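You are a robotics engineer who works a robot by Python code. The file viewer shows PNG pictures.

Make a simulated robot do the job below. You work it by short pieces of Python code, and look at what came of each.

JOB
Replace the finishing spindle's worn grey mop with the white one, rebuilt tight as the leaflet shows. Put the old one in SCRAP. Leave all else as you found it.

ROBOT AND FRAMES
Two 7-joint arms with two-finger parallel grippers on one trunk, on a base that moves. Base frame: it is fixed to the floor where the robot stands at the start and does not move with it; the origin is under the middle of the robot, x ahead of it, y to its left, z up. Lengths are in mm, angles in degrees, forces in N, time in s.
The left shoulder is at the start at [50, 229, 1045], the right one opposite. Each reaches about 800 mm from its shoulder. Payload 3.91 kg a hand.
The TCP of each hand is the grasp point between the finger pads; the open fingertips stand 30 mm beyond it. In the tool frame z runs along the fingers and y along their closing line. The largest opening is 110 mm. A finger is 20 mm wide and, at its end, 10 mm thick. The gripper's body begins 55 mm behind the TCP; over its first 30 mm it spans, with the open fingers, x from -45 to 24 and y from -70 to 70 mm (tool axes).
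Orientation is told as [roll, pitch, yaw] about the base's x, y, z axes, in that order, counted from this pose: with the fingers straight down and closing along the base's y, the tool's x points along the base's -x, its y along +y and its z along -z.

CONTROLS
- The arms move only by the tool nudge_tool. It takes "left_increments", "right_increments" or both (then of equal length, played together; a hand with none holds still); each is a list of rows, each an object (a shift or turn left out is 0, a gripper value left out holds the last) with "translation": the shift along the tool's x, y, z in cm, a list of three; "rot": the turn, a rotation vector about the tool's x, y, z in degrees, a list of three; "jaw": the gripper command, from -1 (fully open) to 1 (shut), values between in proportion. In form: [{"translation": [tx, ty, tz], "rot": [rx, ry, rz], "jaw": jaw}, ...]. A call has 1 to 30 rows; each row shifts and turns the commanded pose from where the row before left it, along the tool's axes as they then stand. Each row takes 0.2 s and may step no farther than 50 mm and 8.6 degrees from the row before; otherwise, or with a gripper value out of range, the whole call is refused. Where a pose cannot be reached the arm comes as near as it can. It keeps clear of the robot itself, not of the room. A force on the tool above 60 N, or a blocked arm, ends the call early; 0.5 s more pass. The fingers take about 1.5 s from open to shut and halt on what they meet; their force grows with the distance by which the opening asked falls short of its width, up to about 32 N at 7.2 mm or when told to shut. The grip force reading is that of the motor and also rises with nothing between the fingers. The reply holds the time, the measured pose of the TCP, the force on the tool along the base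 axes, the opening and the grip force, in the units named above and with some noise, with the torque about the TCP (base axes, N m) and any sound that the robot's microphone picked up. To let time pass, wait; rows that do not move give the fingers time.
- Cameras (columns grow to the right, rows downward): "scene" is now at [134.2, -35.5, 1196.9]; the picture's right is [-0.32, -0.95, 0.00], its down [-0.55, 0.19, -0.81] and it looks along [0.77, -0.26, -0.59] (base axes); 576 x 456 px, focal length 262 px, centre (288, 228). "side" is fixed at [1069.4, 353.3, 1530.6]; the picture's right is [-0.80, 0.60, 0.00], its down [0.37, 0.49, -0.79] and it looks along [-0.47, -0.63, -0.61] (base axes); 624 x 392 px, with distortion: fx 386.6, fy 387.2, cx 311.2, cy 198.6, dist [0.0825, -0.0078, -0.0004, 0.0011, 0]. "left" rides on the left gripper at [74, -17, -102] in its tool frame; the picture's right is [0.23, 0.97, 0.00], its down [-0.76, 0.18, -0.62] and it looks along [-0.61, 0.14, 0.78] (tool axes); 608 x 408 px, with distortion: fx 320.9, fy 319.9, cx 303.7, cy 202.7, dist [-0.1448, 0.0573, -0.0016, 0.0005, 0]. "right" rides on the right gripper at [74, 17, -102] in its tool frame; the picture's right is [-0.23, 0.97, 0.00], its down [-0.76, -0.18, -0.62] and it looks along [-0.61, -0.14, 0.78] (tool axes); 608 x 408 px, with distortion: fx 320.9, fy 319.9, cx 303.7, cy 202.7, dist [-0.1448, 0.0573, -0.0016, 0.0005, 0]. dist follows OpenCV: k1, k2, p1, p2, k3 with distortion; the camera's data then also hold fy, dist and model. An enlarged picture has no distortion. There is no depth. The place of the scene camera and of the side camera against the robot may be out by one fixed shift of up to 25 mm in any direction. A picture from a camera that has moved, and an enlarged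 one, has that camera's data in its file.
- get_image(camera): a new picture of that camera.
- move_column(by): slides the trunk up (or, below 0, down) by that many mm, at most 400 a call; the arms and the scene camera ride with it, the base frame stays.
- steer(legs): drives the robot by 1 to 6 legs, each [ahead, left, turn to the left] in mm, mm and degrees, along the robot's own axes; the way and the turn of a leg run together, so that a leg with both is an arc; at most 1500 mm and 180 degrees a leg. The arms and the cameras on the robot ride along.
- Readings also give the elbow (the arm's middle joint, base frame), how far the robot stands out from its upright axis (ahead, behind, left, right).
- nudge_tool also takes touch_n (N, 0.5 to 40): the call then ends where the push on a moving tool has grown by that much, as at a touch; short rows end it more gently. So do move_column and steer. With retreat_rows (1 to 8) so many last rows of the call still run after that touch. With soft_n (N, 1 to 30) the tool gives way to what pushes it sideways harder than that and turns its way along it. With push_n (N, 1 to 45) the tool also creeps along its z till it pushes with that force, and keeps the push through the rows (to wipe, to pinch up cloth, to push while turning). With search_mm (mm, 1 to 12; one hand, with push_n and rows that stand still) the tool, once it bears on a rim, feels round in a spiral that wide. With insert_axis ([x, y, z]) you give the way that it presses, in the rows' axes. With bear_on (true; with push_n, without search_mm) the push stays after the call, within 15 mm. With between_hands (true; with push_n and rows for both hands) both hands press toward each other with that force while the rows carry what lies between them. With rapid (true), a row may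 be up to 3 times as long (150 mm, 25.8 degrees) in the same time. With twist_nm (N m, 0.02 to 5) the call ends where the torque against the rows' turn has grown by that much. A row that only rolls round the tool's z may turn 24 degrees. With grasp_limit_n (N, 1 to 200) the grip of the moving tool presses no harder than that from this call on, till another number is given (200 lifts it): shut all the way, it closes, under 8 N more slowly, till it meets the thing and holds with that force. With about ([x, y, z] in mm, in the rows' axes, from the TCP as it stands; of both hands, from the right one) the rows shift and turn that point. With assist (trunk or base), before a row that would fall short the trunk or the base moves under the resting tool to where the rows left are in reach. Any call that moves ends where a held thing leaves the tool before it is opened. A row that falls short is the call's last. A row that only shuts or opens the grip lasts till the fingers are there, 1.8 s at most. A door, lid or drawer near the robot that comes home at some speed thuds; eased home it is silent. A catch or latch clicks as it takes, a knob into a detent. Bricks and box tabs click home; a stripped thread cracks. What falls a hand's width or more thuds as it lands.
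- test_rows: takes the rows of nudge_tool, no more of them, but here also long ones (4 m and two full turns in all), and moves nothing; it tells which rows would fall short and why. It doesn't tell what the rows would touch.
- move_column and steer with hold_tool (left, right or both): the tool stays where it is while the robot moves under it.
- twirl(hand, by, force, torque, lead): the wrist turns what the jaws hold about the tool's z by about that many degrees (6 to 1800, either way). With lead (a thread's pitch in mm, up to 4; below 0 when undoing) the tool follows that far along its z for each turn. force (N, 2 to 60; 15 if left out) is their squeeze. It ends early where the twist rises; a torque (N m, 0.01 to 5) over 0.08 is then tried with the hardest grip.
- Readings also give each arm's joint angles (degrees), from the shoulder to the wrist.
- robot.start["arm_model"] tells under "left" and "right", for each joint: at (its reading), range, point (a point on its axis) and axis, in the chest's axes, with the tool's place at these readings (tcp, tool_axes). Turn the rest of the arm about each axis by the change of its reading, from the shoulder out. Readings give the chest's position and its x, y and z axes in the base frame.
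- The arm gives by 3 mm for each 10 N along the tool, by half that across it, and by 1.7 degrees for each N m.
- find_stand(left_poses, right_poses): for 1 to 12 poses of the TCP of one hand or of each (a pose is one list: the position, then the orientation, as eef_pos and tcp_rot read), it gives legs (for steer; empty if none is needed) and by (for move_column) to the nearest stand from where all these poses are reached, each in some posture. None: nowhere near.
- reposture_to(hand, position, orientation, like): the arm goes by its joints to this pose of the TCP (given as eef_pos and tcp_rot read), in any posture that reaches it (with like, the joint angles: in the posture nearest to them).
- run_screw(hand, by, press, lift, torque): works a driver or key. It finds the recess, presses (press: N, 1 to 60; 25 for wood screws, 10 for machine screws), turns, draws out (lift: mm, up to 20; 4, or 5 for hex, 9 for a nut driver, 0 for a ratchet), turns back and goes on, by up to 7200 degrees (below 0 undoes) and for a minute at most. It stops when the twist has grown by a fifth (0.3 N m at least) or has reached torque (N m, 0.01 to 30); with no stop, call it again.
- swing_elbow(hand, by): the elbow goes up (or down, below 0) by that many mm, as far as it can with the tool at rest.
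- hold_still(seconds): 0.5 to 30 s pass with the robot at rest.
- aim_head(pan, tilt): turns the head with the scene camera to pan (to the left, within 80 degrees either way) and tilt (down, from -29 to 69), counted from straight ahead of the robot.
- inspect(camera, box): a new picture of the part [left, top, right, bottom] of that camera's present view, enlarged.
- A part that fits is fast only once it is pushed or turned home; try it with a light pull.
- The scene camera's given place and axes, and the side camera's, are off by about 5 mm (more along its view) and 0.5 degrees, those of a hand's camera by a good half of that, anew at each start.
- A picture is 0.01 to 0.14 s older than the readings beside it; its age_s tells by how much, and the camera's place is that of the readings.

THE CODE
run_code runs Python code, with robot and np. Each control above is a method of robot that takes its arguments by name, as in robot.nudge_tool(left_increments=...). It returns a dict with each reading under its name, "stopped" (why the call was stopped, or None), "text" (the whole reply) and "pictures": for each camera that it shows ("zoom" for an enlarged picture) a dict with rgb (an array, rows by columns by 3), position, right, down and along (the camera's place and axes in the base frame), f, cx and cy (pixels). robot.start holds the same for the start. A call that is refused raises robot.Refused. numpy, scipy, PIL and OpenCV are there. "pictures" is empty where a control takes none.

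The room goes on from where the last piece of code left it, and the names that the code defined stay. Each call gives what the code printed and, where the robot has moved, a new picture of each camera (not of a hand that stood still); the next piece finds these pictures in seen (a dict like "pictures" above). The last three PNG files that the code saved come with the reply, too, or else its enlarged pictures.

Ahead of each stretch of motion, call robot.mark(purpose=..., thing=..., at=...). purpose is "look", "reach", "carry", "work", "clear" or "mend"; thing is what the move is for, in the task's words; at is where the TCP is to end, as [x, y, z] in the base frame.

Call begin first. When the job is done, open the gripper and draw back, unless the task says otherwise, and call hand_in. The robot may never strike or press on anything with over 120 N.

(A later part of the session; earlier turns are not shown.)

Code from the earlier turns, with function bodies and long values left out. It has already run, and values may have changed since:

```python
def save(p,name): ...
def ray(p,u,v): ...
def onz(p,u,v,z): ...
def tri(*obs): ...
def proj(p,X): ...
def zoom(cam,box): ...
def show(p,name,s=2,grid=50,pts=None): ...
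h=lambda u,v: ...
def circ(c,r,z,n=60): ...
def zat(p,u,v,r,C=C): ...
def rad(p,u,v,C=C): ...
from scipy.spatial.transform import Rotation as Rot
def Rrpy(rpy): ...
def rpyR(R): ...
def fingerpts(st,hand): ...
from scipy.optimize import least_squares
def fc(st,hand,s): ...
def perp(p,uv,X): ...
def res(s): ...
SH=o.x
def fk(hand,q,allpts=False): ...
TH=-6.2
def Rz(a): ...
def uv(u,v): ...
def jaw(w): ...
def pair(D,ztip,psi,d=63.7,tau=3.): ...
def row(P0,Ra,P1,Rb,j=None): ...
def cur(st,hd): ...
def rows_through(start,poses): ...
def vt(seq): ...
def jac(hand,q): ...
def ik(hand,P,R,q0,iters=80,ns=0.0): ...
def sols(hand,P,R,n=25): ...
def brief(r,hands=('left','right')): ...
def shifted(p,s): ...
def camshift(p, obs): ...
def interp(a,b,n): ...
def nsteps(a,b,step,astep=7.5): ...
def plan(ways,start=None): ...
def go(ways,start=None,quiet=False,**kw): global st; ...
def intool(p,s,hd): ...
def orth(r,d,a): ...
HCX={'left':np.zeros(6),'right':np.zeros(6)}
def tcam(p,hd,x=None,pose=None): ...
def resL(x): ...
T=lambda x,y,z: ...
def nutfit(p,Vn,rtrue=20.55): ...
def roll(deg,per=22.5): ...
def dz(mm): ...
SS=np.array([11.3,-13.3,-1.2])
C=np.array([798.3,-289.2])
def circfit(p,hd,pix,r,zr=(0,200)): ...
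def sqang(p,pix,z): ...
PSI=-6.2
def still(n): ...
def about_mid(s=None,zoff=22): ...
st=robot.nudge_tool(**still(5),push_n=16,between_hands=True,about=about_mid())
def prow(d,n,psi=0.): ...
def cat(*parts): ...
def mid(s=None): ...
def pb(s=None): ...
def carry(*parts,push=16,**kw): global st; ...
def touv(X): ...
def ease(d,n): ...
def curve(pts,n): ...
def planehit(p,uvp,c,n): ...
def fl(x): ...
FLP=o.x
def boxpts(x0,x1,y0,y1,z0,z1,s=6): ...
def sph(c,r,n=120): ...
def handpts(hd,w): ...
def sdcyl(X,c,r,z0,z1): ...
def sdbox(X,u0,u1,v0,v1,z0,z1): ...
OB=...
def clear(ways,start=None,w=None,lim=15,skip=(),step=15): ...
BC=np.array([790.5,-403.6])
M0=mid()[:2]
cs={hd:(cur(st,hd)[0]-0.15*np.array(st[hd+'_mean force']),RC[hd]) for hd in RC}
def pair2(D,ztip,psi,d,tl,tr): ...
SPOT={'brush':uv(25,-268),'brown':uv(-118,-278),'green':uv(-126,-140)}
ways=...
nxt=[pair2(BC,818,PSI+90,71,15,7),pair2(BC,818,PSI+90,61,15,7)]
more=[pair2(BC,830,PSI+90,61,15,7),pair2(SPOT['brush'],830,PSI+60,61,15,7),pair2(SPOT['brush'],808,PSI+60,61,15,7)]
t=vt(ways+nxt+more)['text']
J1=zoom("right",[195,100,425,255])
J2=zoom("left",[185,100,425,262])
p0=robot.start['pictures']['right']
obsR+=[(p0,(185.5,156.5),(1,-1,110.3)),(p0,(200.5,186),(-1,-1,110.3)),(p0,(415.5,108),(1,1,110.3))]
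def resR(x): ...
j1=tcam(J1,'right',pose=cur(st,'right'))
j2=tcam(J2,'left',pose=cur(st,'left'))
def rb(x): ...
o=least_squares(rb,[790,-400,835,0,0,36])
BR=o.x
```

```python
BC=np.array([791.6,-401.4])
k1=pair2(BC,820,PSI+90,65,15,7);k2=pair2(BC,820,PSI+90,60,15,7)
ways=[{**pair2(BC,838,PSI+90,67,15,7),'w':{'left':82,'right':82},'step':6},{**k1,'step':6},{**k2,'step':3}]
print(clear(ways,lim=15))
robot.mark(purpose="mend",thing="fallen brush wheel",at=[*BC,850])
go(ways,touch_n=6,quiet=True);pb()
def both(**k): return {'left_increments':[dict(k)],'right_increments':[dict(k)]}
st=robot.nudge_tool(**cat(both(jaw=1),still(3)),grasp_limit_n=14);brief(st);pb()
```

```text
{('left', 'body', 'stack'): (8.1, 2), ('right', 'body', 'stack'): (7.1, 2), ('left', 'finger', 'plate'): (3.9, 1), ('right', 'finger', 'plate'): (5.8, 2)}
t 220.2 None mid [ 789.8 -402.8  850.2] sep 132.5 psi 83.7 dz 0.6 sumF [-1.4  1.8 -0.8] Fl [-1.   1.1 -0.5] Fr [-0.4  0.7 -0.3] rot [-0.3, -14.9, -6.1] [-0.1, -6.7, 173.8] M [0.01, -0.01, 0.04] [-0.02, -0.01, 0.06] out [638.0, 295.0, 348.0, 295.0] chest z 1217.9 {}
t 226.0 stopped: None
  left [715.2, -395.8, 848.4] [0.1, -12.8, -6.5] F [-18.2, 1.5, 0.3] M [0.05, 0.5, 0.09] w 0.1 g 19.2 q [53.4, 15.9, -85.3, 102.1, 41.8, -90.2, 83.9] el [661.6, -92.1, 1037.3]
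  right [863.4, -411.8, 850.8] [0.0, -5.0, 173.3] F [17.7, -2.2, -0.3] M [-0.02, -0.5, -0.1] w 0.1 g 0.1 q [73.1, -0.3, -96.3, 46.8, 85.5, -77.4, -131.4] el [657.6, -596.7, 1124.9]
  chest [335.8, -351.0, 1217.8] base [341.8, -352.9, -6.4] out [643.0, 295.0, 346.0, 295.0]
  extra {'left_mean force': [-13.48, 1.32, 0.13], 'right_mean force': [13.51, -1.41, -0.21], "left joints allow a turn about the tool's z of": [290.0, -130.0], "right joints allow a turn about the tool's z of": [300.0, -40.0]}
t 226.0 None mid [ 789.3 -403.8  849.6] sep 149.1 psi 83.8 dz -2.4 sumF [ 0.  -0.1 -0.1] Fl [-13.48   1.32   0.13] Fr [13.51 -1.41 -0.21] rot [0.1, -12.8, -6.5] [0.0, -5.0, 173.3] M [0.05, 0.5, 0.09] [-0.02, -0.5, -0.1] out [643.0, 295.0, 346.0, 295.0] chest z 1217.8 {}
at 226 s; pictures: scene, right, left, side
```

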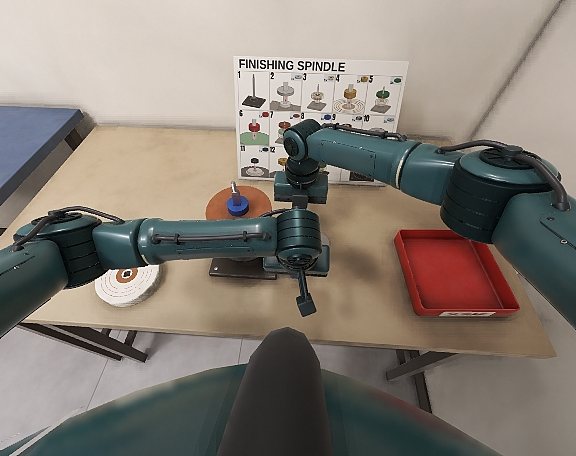

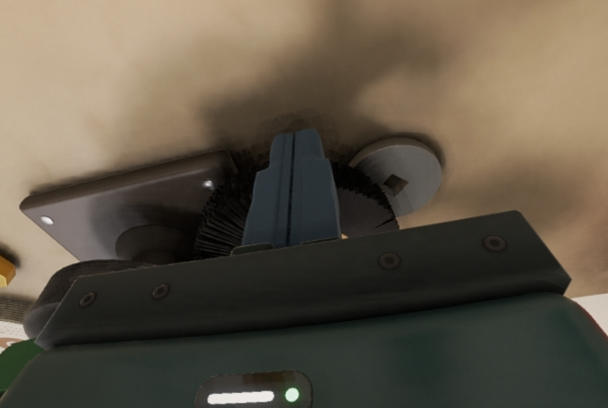

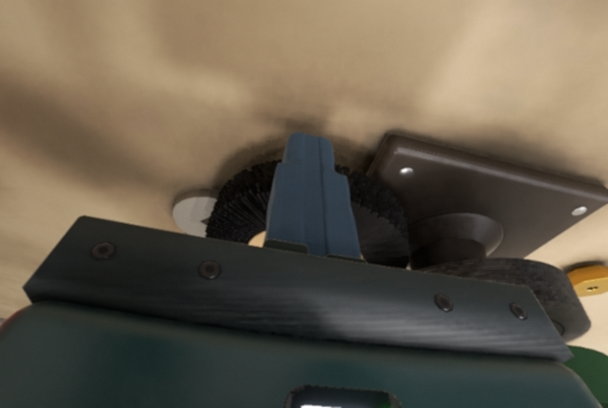

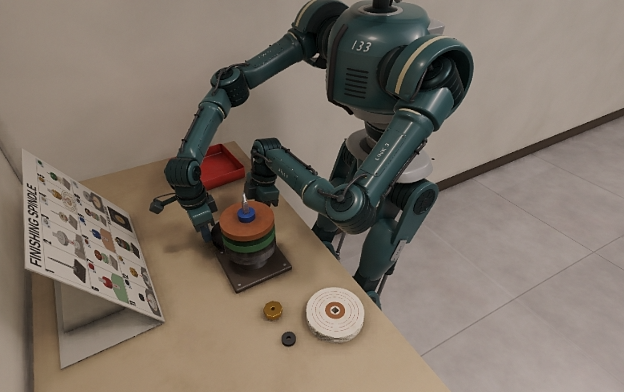

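```python
k3=pair2(BC,820,PSI+90,52,15,7)
a=plan([{**k3,'n':6,'w':{'left':66,'right':66}},{**k3,'n':3}],k2);print(robot.test_rows(**a)['text'])
st=robot.nudge_tool(**a,grasp_limit_n=200);pb();print(st['left_gripper_width'],st['right_gripper_width'],st['left_grip_force'],st['right_grip_force'])
J3=zoom("right",[195,100,425,255]);show(J3,'a.png')
J4=zoom("left",[185,100,425,262]);show(J4,'b.png')
```

```text
every row is in reach
t 227.8 None mid [ 789.8 -406.6  851.5] sep 146.8 psi 82.4 dz -7.8 sumF [ 0.3 -0.   1.7] Fl [-32.64   3.92  -0.59] Fr [32.96 -3.95  2.27] rot [0.0, -11.7, -4.6] [0.0, -3.7, 171.0] M [0.09, 0.94, 1.16] [-0.07, -0.95, -1.18] out [639.0, 295.0, 343.0, 295.0] chest z 1217.8 {}
66.3 66.3 1.1 0.1
at 228 s; pictures: scene, right, left, side, a.png, b.png
```

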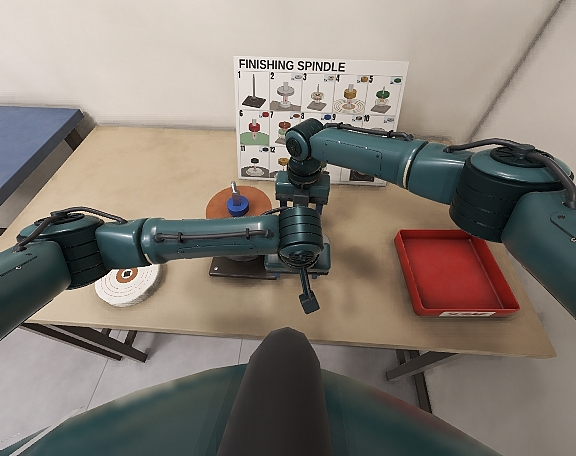

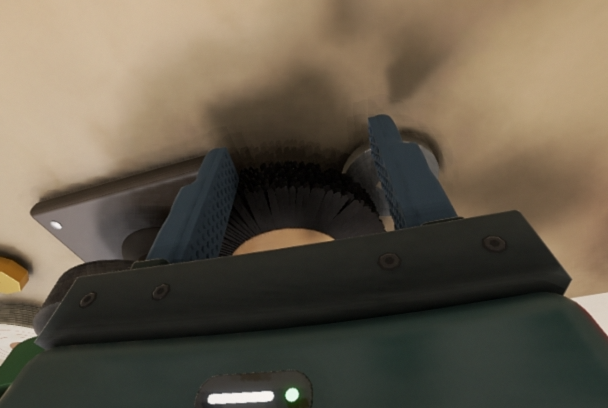

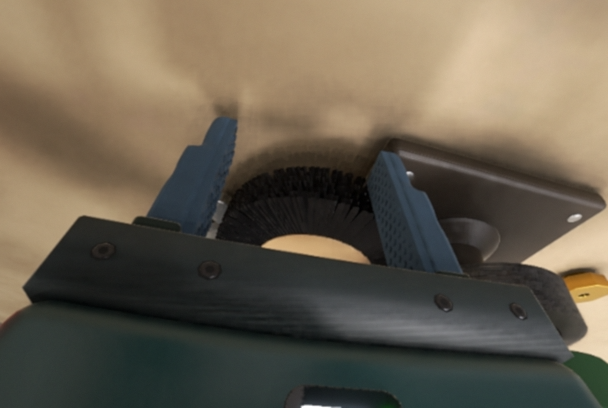

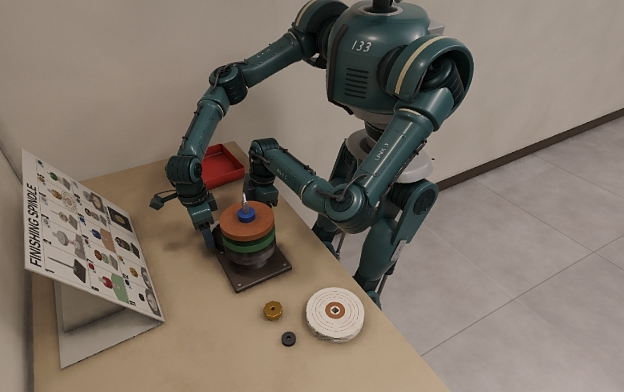

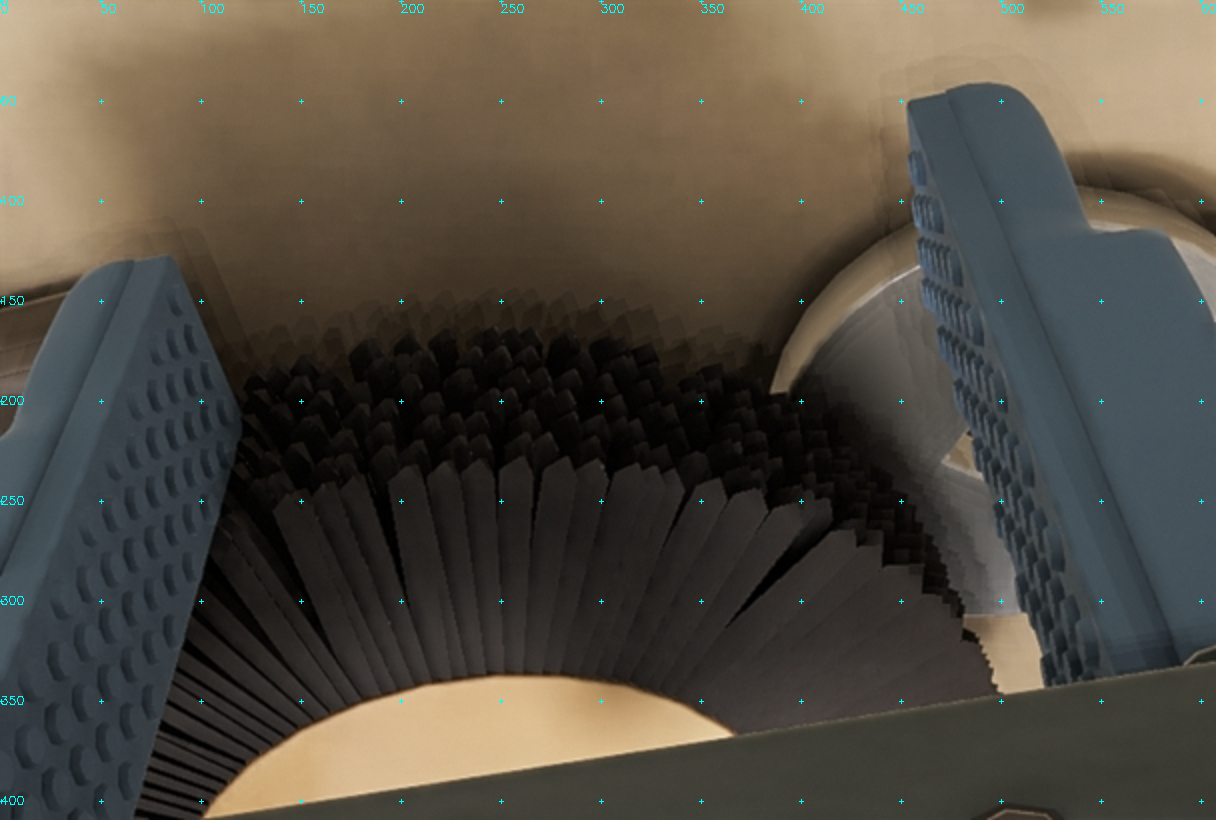

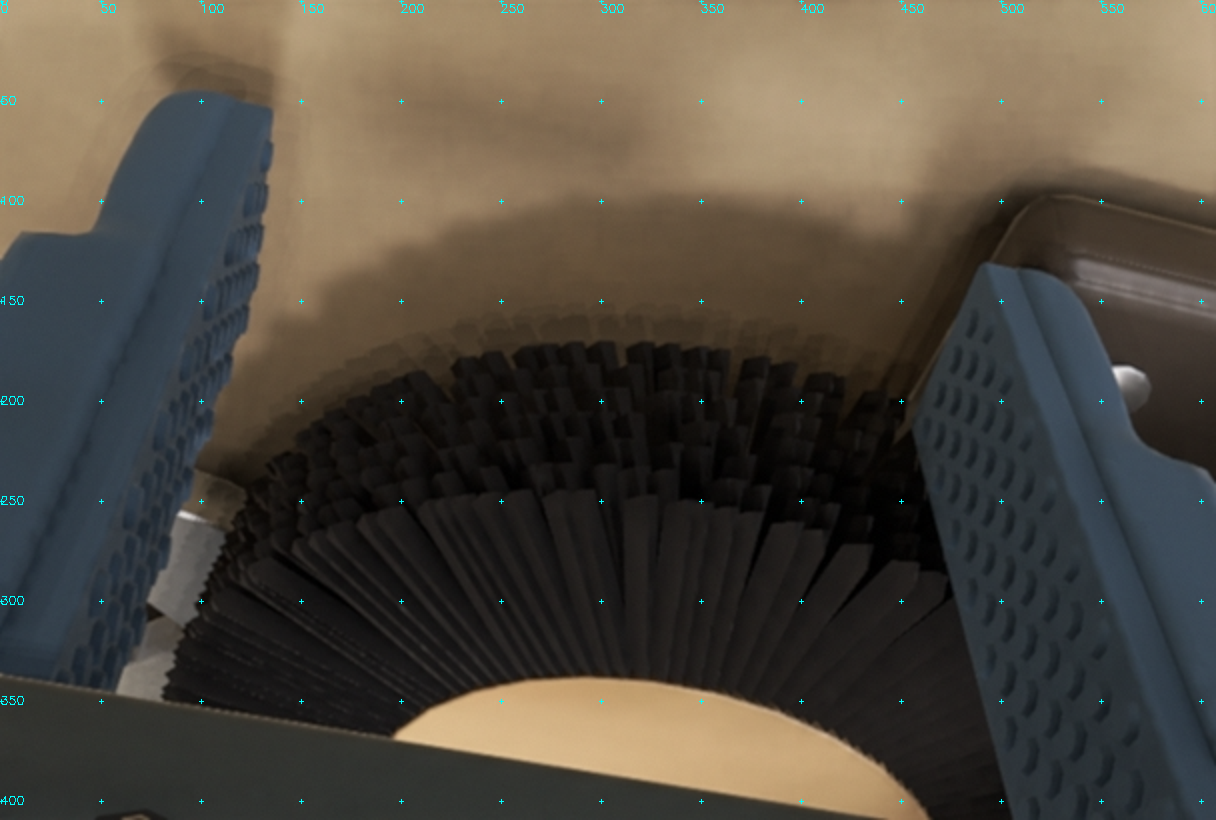

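```python
k4=pair2(BC,828,PSI+90,56,15,7)
a=plan([{**pair2(BC,825,PSI+90,55,15,7),'n':2},{**k4,'n':2,'w':{'left':16,'right':16}},{**k4,'n':4}],k3)
st=robot.nudge_tool(**a);pb();print(st['left_gripper_width'],st['right_gripper_width'],st['left_grip_force'],st['right_grip_force'])
J3=zoom("right",[175,100,435,275]);show(J3,'a.png')
J4=zoom("left",[175,100,435,275]);show(J4,'b.png')
```

```text
t 229.5 None mid [ 789.6 -405.1  857.6] sep 151.9 psi 84.1 dz -2.7 sumF [-0.4 -0.5 -1.5] Fl [-27.34   3.11  -1.34] Fr [26.96 -3.56 -0.12] rot [-0.3, -12.2, -6.4] [-0.2, -4.3, 173.0] M [0.08, 0.76, 0.28] [-0.11, -0.8, -0.21] out [642.0, 295.0, 346.0, 295.0] chest z 1217.8 {}
15.8 15.8 0.0 0.7
at 230 s; pictures: scene, right, left, side, a.png, b.png
```

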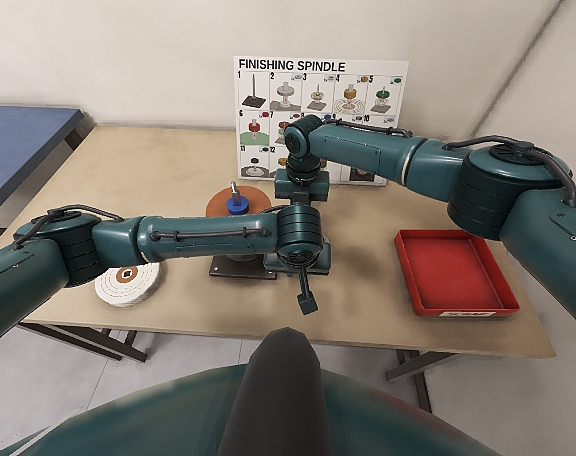

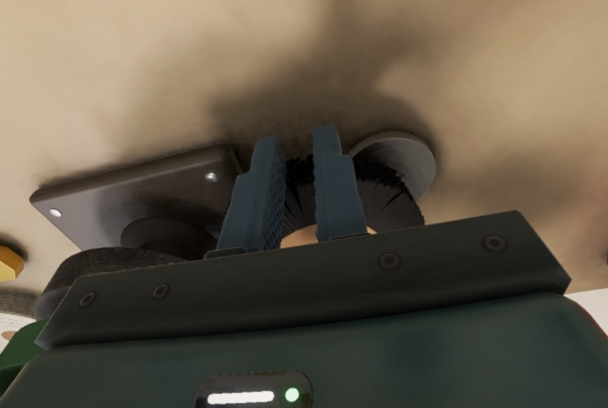

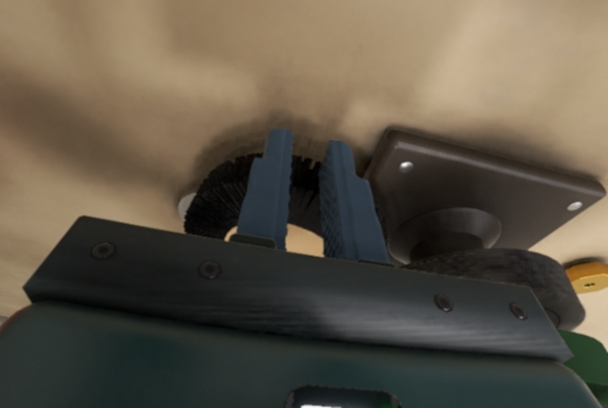

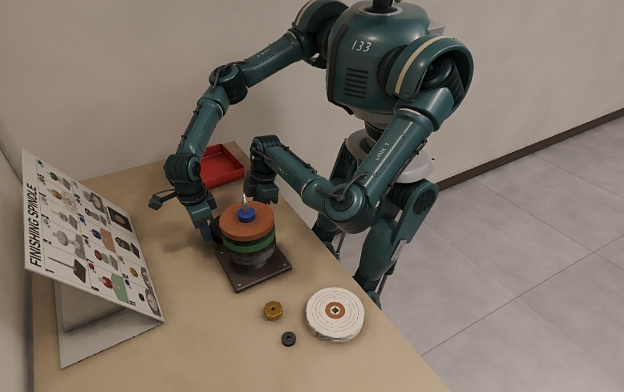

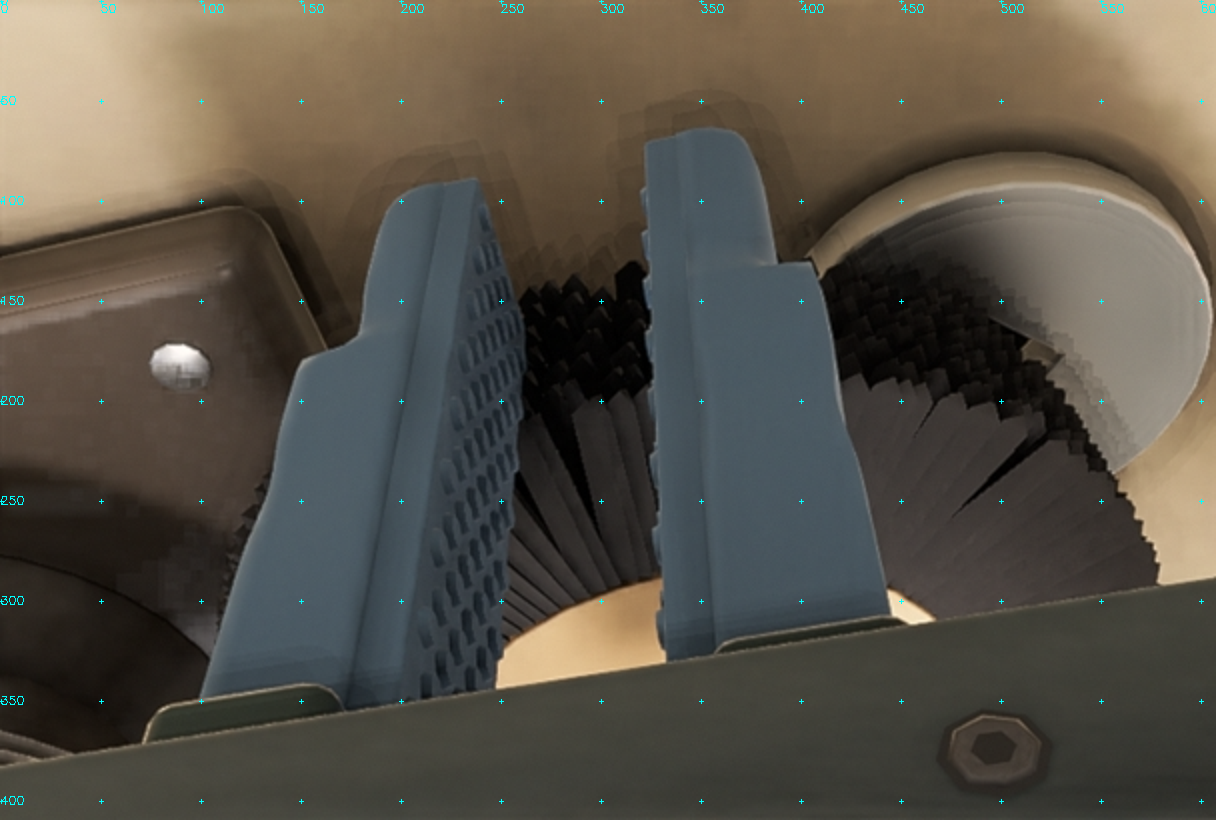

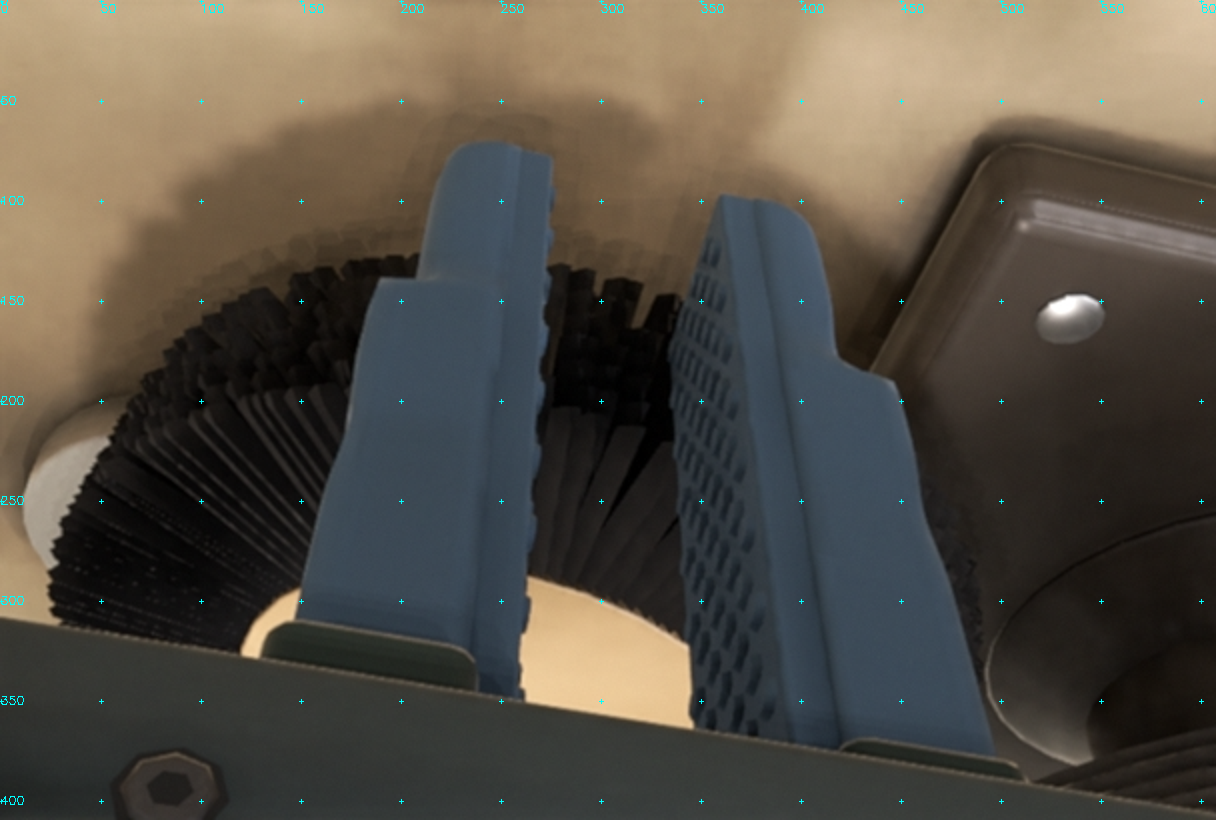

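```python
def pairpath(D0,z0,p0,D1,z1,p1,n,f):
    t=np.arange(1,n+1)/n;s=0.7*t+0.3*(1-np.cos(np.pi*t))/2
    return [{**f(np.array(D0)+(np.array(D1)-D0)*k,z0+(z1-z0)*k,p0+(p1-p0)*k),'n':1} for k in s]
fb=lambda D,z,p:pair2(D,z,p,56,15,7)
TB=SPOT['brush']+(Rz(TH-29.5)@[0,8,0])[:2]
ways=[{**fb(BC,832,PSI+90),'n':1}]+pairpath(BC,832,PSI+90,TB,830,PSI+60.5,26,fb)+[{**fb(TB,830,PSI+60.5),'n':3}]
print(clear([pair2(BC,832,PSI+90,72,12,4),pair2(TB,830,PSI+60.5,72,12,4),pair2(TB,808,PSI+60.5,72,12,4),pair2(TB,808,PSI+60.5,80,15,7)],lim=15))
robot.mark(purpose="mend",thing="fallen brush wheel",at=[*TB,838])
go(ways,k4,quiet=True);pb();k5=fb(TB,830,PSI+60.5)
```

```text
{('left', 'body', 'stack'): (13.9, 0), ('right', 'body', 'stack'): (12.8, 0), ('left', 'finger', 'table'): (4.6, 3), ('right', 'finger', 'table'): (6.0, 3)}
t 235.6 None mid [ 798.7 -555.7  859.4] sep 150.7 psi 54.0 dz -4.4 sumF [-0.1 -0.  -1.2] Fl [-23.56  16.95  -1.56] Fr [ 23.49 -16.96   0.31] rot [-0.2, -12.2, -35.4] [-0.6, -4.3, 143.1] M [0.45, 0.66, 0.3] [-0.47, -0.66, -0.26] out [635.0, 295.0, 295.0, 422.0] chest z 1216.8 {}
at 236 s; pictures: scene, right, left, side
```

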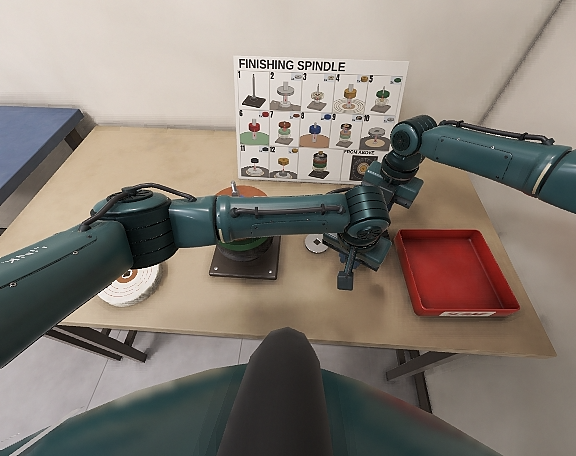

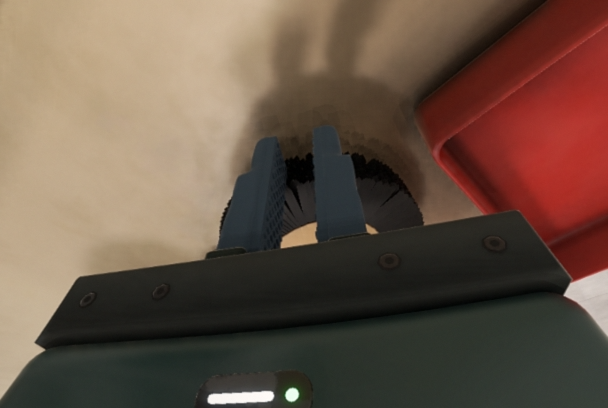

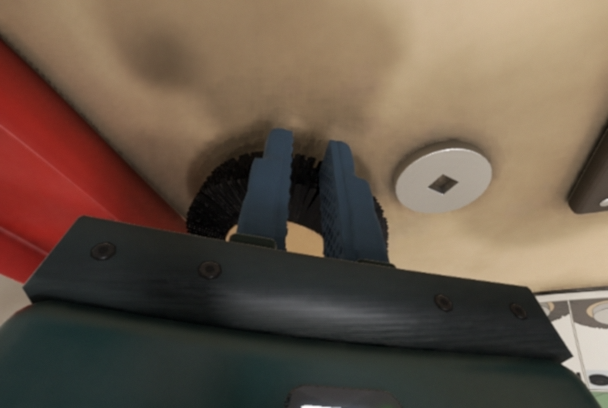

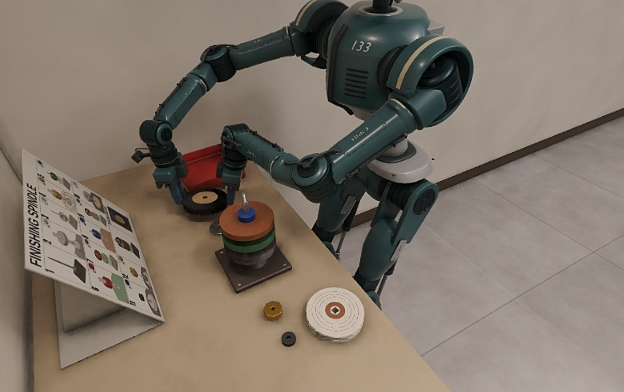

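```python
go([{**fb(TB,814,PSI+60.5),'n':5},{**fb(TB,804,PSI+60.5),'n':7}],k5,quiet=True,touch_n=3.5);pb()
a=zoom("side",[170,165,245,230]);show(a,'a.png',grid=0)
```

```text
t 238.4 stopped in row 12 (right hand): the force on the tool changed by as much as was asked; the commanded pose now lies on the row's line, as far along as the tool got mid [ 798.8 -555.1  837. ] sep 150.9 psi 54.6 dz -3.7 sumF [ 0.5 -0.4 -0.1] Fl [-1.   0.3 -0.2] Fr [ 1.5 -0.7  0.1] rot [-0.2, -12.2, -35.3] [-0.5, -4.0, 143.2] M [0.03, 0.04, 0.0] [-0.02, -0.01, -0.02] out [635.0, 295.0, 295.0, 414.0] chest z 1216.8 {}
at 238 s; pictures: scene, right, left, side, a.png
```

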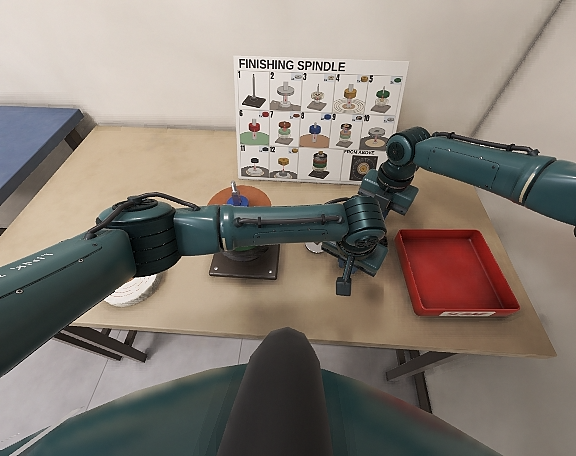

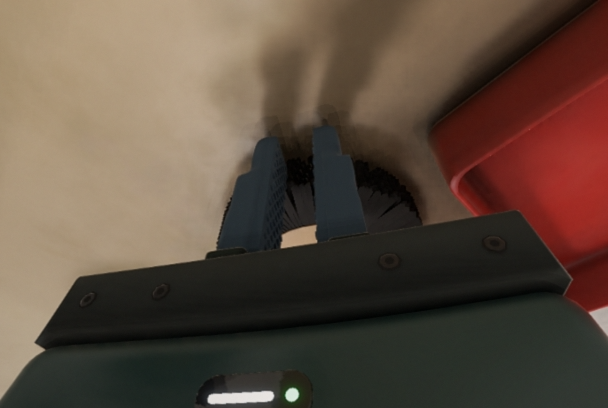

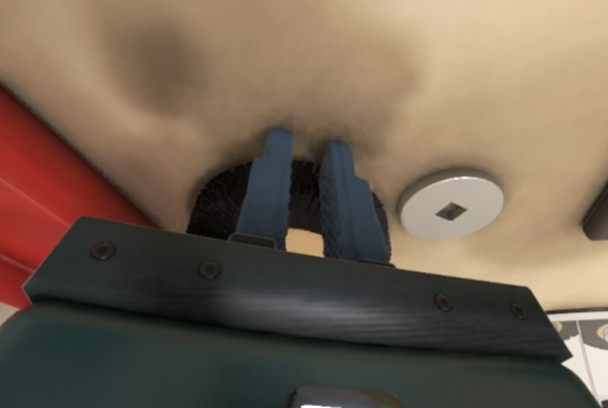

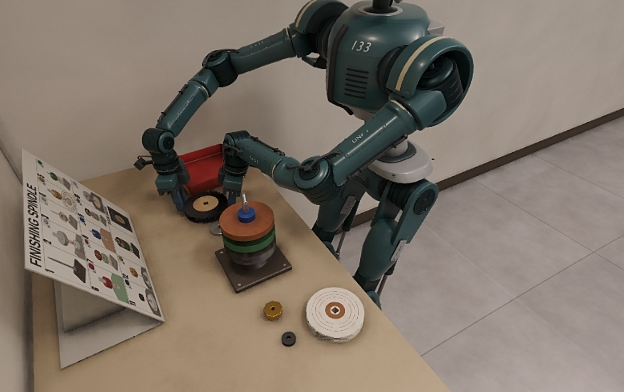

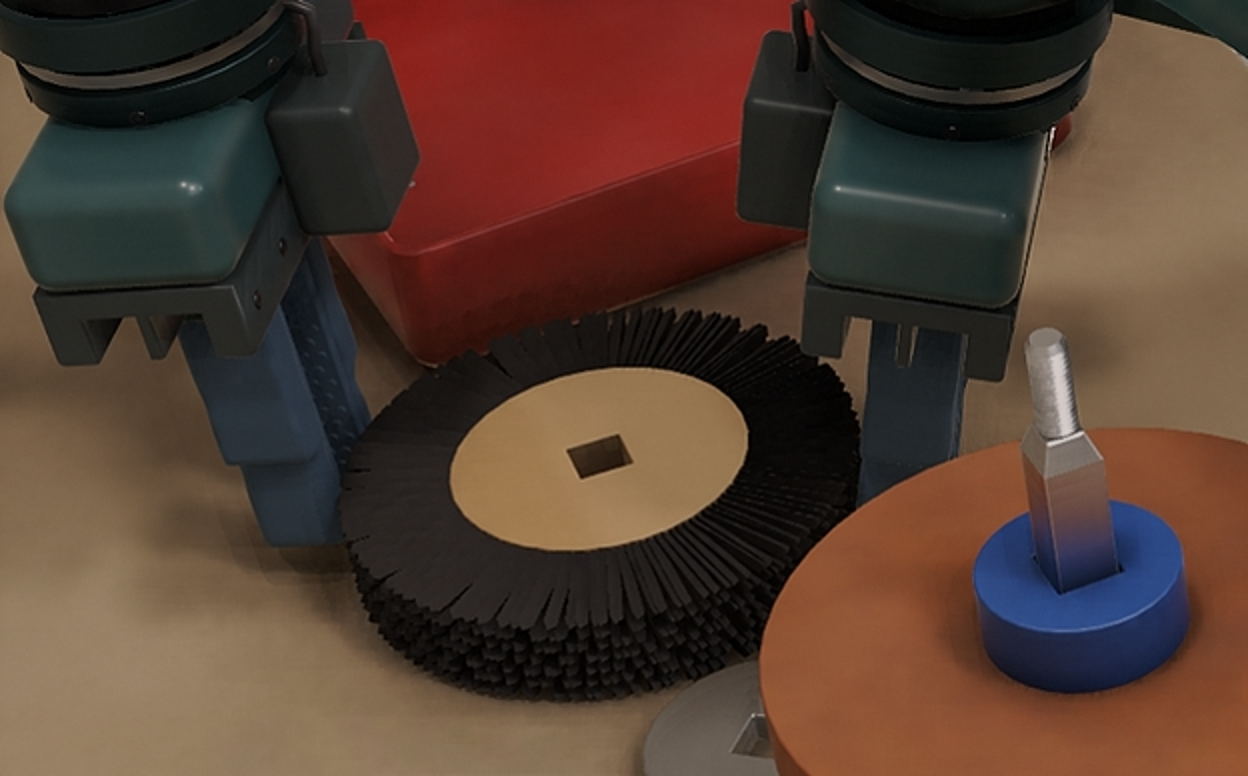

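```python
OB['brush']=lambda X:sdcyl(X,SPOT['brush'],62.5,800,825.5)
OB['flange']=lambda X:sdcyl(X,FLP,29,800,808.5)
TAU=12;W=80;DC=58.0
pr=lambda D,z,d=DC,psi=PSI:pair(D,z,psi,d,TAU)
M0=mid()[:2]
ways=[{**pair2(TB,812,PSI+60.5,79,12,4),'step':5},{**pair2(TB,850,PSI+58,79,12,5),'step':19},{**pair2(uv(5,-265),950,PSI+25,72,12,9),'step':30,'w':{'left':W,'right':W}},{**pr(uv(0,-200),1035,68,PSI+8),'step':32},{**pr(uv(0,-30),1042,68),'step':36},{**pr(C,1015,67),'step':22},{**pr(C,940.5,66),'step':22}]
print(clear(ways,lim=25));a=plan(ways);print(len(a['left_increments']))
print(vt(ways+[pr(C,940.5,45),pr(C,1040,45),pr(uv(0,-120),1040,45),pr(SPOT['brush'],1000,45),pr(SPOT['brush'],830,45)])['text'])
```

```text
{('left', 'finger', 'table'): (9.1, 0), ('left', 'finger', 'brush'): (6.7, 0), ('right', 'finger', 'table'): (10.5, 0), ('right', 'finger', 'brush'): (6.4, 1), ('right', 'finger', 'trayL'): (24.2, 2), ('right', 'finger', 'trayB'): (22.5, 2), ('left', 'finger', 'stack'): (6.5, 6), ('right', 'finger', 'stack'): (6.5, 6)}
26
every row is in reach
at 238 s; pictures: scene, side
```

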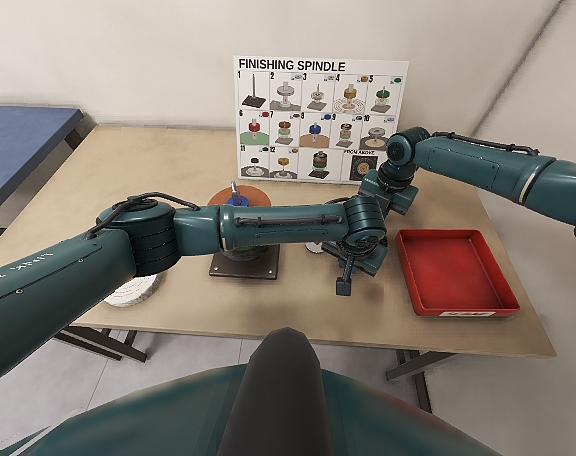

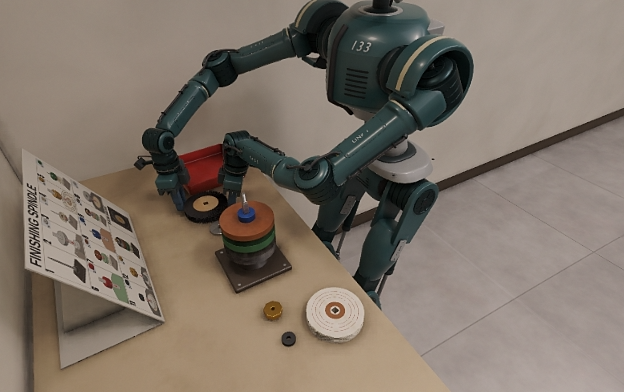

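```python
robot.mark(purpose="reach",thing="brown disc",at=[*C,970])
ways[-1]={**pr(C,962,67),'step':20}
go(ways)
def err(tgt,s=None):
    s=s or st
    for hd in tgt:
        if hd in('left','right'):
            P,R=cur(s,hd);print('  err',hd,(P-tgt[hd][0]).round(1),Rot.from_matrix(R@tgt[hd][1].T).as_rotvec(degrees=True).round(1))
err(ways[-1])
K1=zoom("scene",[385,200,305+0,280][::1]) if False else zoom("scene",[305,205,405,285]);show(K1,'a.png')
```

```text
t 243.9 stopped: None
  left [807.5, -217.1, 990.4] [0.2, -12.1, -96.5] F [-0.2, 0.8, 0.2] M [-0.04, -0.04, 0.0] w 79.7 g 0.0 q [67.0, 48.3, -67.8, 104.0, 83.7, -88.3, -38.0] el [638.1, 68.1, 1136.4]
  right [790.1, -362.6, 992.0] [0.3, -12.0, 83.9] F [-0.2, 0.6, -0.6] M [0.0, 0.0, -0.02] w 79.9 g 0.1 q [84.3, 13.7, -90.3, 87.6, 88.4, -76.7, -16.8] el [654.7, -670.3, 1188.1]
  chest [334.8, -351.9, 1218.1] base [341.8, -352.9, -6.4] out [511.0, 295.0, 518.0, 338.0]
  extra {"left joints allow a turn about the tool's z of": [130.0, -210.0], "right joints allow a turn about the tool's z of": [190.0, -150.0]}
  err left [ 1.3 -0.7 -0.9] [-0.1 -0.2 -0.3]
  err right [-0.3 -0.6  0.7] [0.  0.3 0.2]
at 244 s; pictures: scene, right, left, side, a.png
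```

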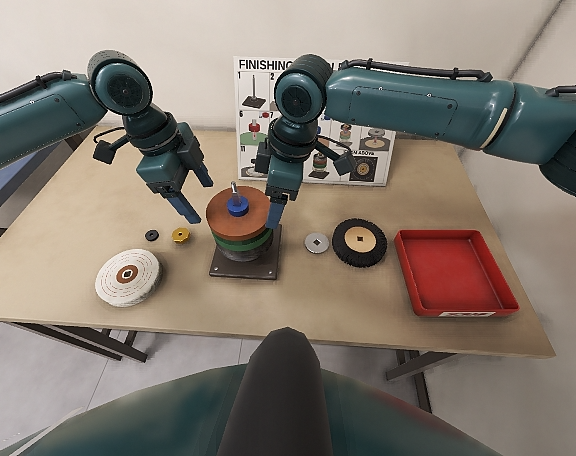

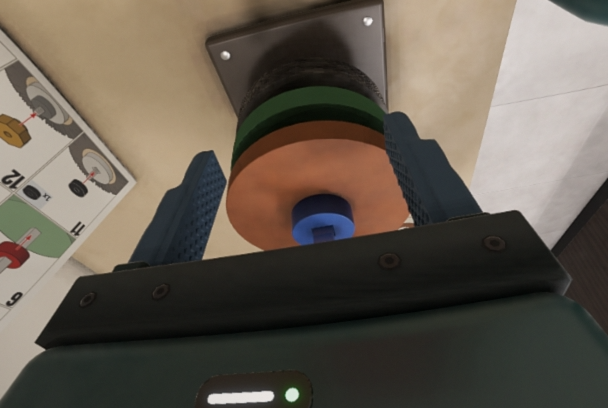

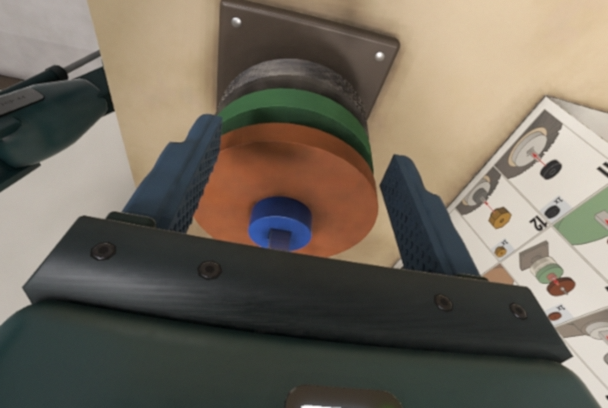

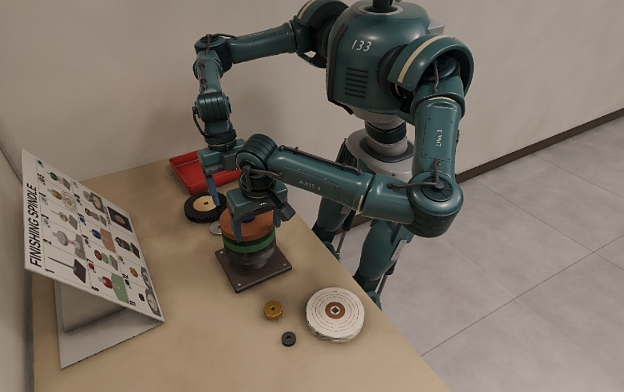

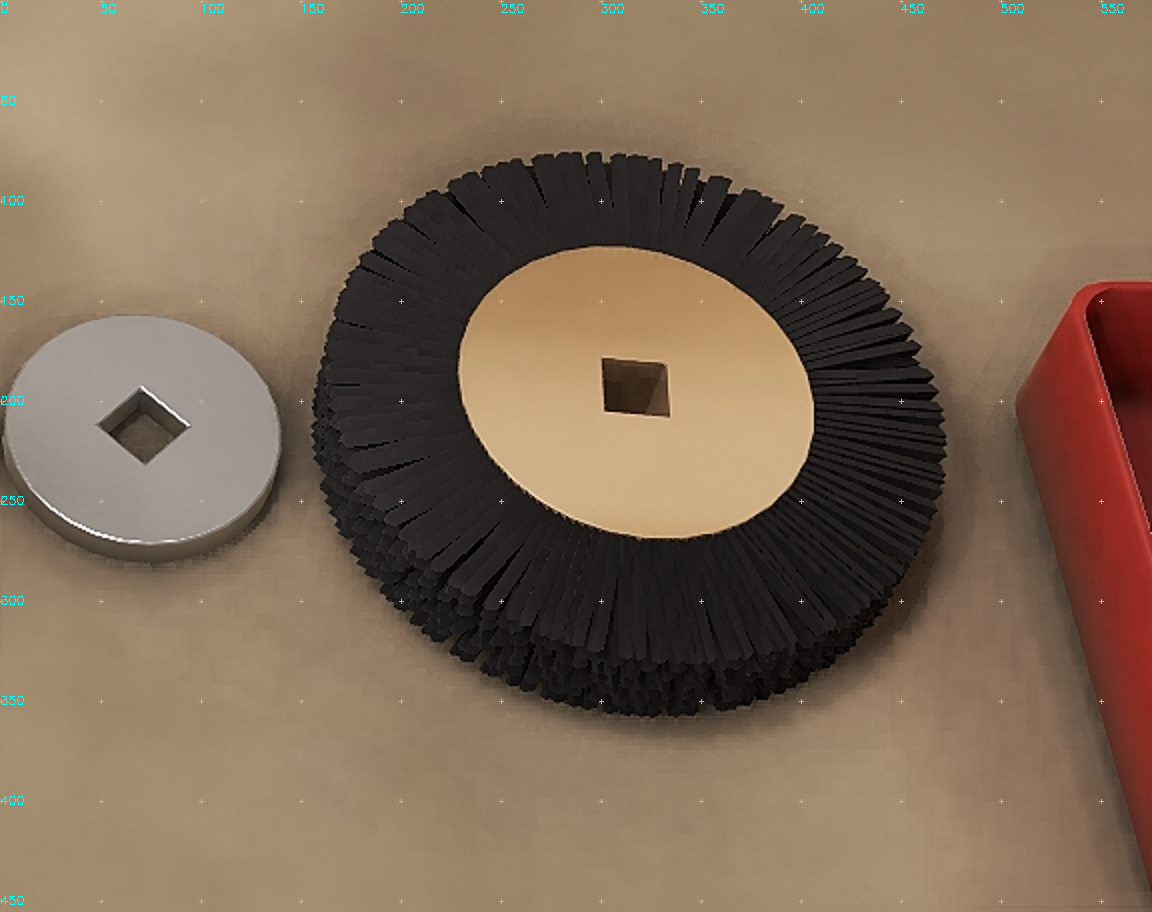

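```python
k=shifted(K1,SH)
print(sqang(k,[(601,358),(668,364),(670,417),(604,411)],825.3),sqang(k,[(142,386),(191,425),(145,464),(96,424)],808.3))
K2=zoom("side",[180,185,240,240]);show(K2,'a.png')
CMD=ways[-1]
def pmove(ways,**kw):
    """both hands, relative to the tracked commanded pose"""
    global CMD,st
    a=plan(ways,CMD);t=robot.test_rows(**a)
    if 'every row is in reach' not in t['text']: print('NOT MOVED',t['text']);raise RuntimeError('unreachable')
    st=robot.nudge_tool(**a,**kw);CMD={hd:ways[-1][hd] for hd in('left','right')};pb()
    print('   w',st['left_gripper_width'],st['right_gripper_width'],'el',st['left_elbow'],st['right_elbow'])
robot.mark(purpose="reach",thing="brown disc",at=[*C,970])
pmove([{**pr(C,940.5,65),'step':8},{**pr(C,940.5,58),'n':3},{**pr(C,940.5,45),'n':5},{**pr(C,940.5,45),'n':4}]);err(CMD)
```

```text
(array([ 797.1, -554.2,  825.3]), -9.0, np.float64(13.4)) (array([ 803.2, -454.6,  808.3]), 41.3, np.float64(14.0))
t 247.8 None mid [ 799.6 -288.6  969.9] sep 120.5 psi -5.7 dz -1.6 sumF [-2.1  3.   1.8] Fl [ 2.66 23.02  0.29] Fr [ -4.81 -20.     1.49] rot [0.1, -10.1, -95.9] [0.4, -10.1, 84.0] M [0.64, -0.11, -0.05] [-0.5, 0.18, 0.24] out [513.0, 295.0, 507.0, 319.0] chest z 1218.3 {}
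   w 81.6 85.0 el [645.9, 55.2, 1130.4] [660.3, -652.9, 1180.5]
  err left [ 1.7  9.7 -0.7] [ 1.9 -0.3  0.3]
  err right [ 0.8 -8.4  0.9] [-1.8  0.6  0.3]
at 248 s; pictures: scene, right, left, side, a.png
```

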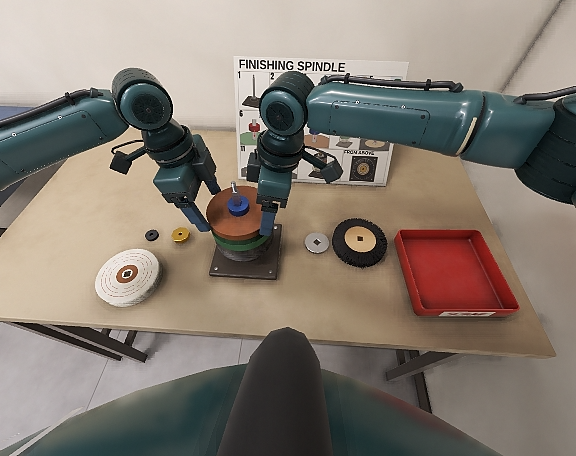

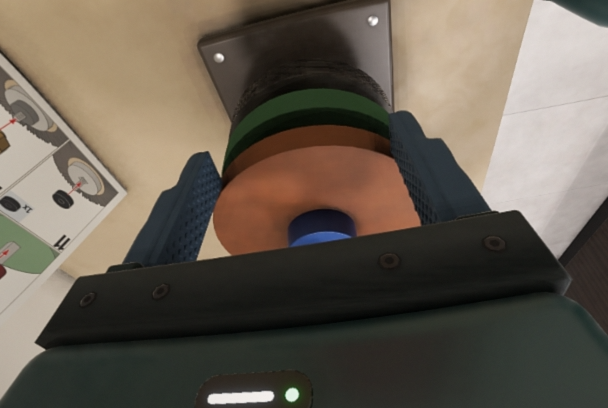

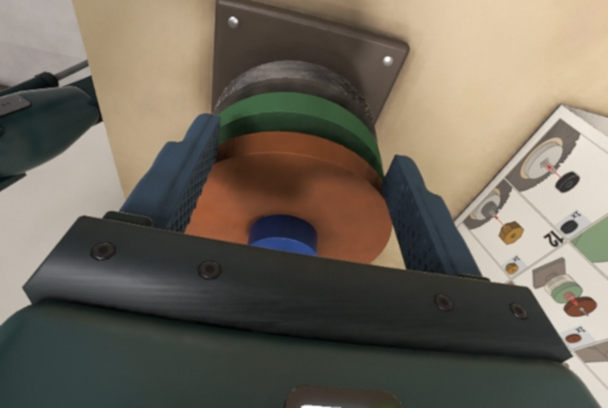

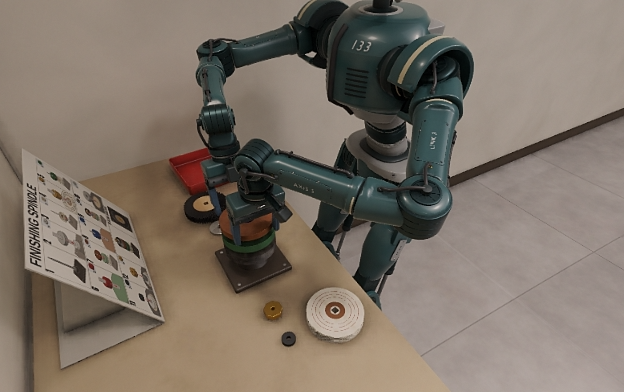

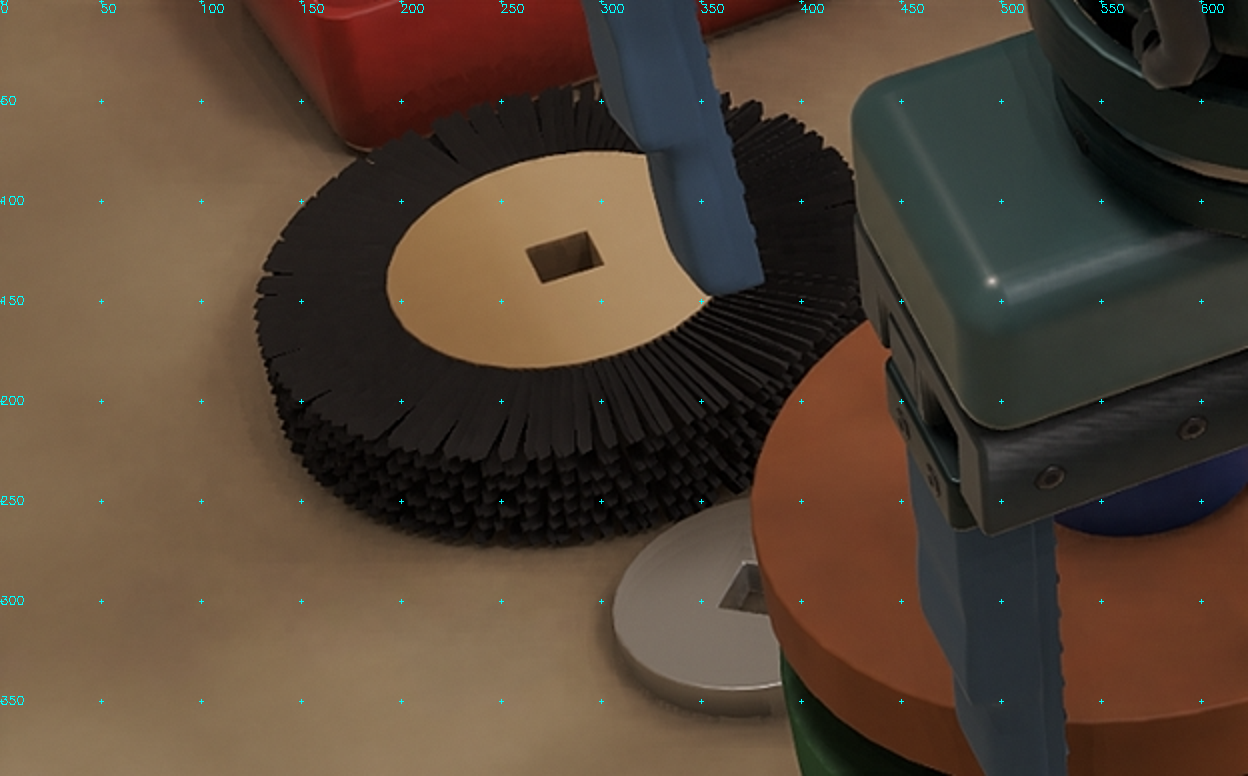

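```python
print(st['left_grip_force'],st['right_grip_force'])
print(tri((shifted(K1,SH),*h(636,388)),(shifted(K2,SS),*h(565,257))),sqang(shifted(K2,SS),[(525,249),(587,231),(604,265),(543,283)],825.3))
L1=zoom("right",[195,100,435,262]);
robot.mark(purpose="carry",thing="brown disc with the blue spacer",at=[*SPOT['brush'],860])
CC=C+[-0.6,0.8]
pmove([{**pr(CC,944,43),'n':2},{**pr(CC,966,43),'n':4},{**pr(CC,966,43),'n':6}]);print(st['left_grip_force'],st['right_grip_force'])
L2=zoom("right",[195,100,435,262]);save({'rgb':np.vstack([L1['rgb'],L2['rgb']])},'a.png')
L3=zoom("scene",[180,160,290,245]);show(L3,'b.png',grid=0)
```

```text
5.3 25.2
(array([ 799. , -555.3,  821.9]), [0.2, 0.2]) (array([ 800.3, -550.9,  825.3]), -8.8, np.float64(12.8))
t 250.2 None mid [ 799.3 -288.5  994. ] sep 119.5 psi -6.0 dz -1.9 sumF [-0.1  0.8 -1.8] Fl [ 3.87 25.07 -1.08] Fr [ -3.95 -24.29  -0.76] rot [0.1, -9.8, -95.9] [0.5, -9.9, 83.8] M [0.7, -0.11, -0.11] [-0.72, 0.06, 0.26] out [513.0, 295.0, 508.0, 318.0] chest z 1218.1 {}
   w 81.7 84.8 el [648.7, 57.5, 1143.1] [660.3, -651.0, 1192.1]
5.0 18.9
at 250 s; pictures: scene, right, left, side, a.png, b.png
```

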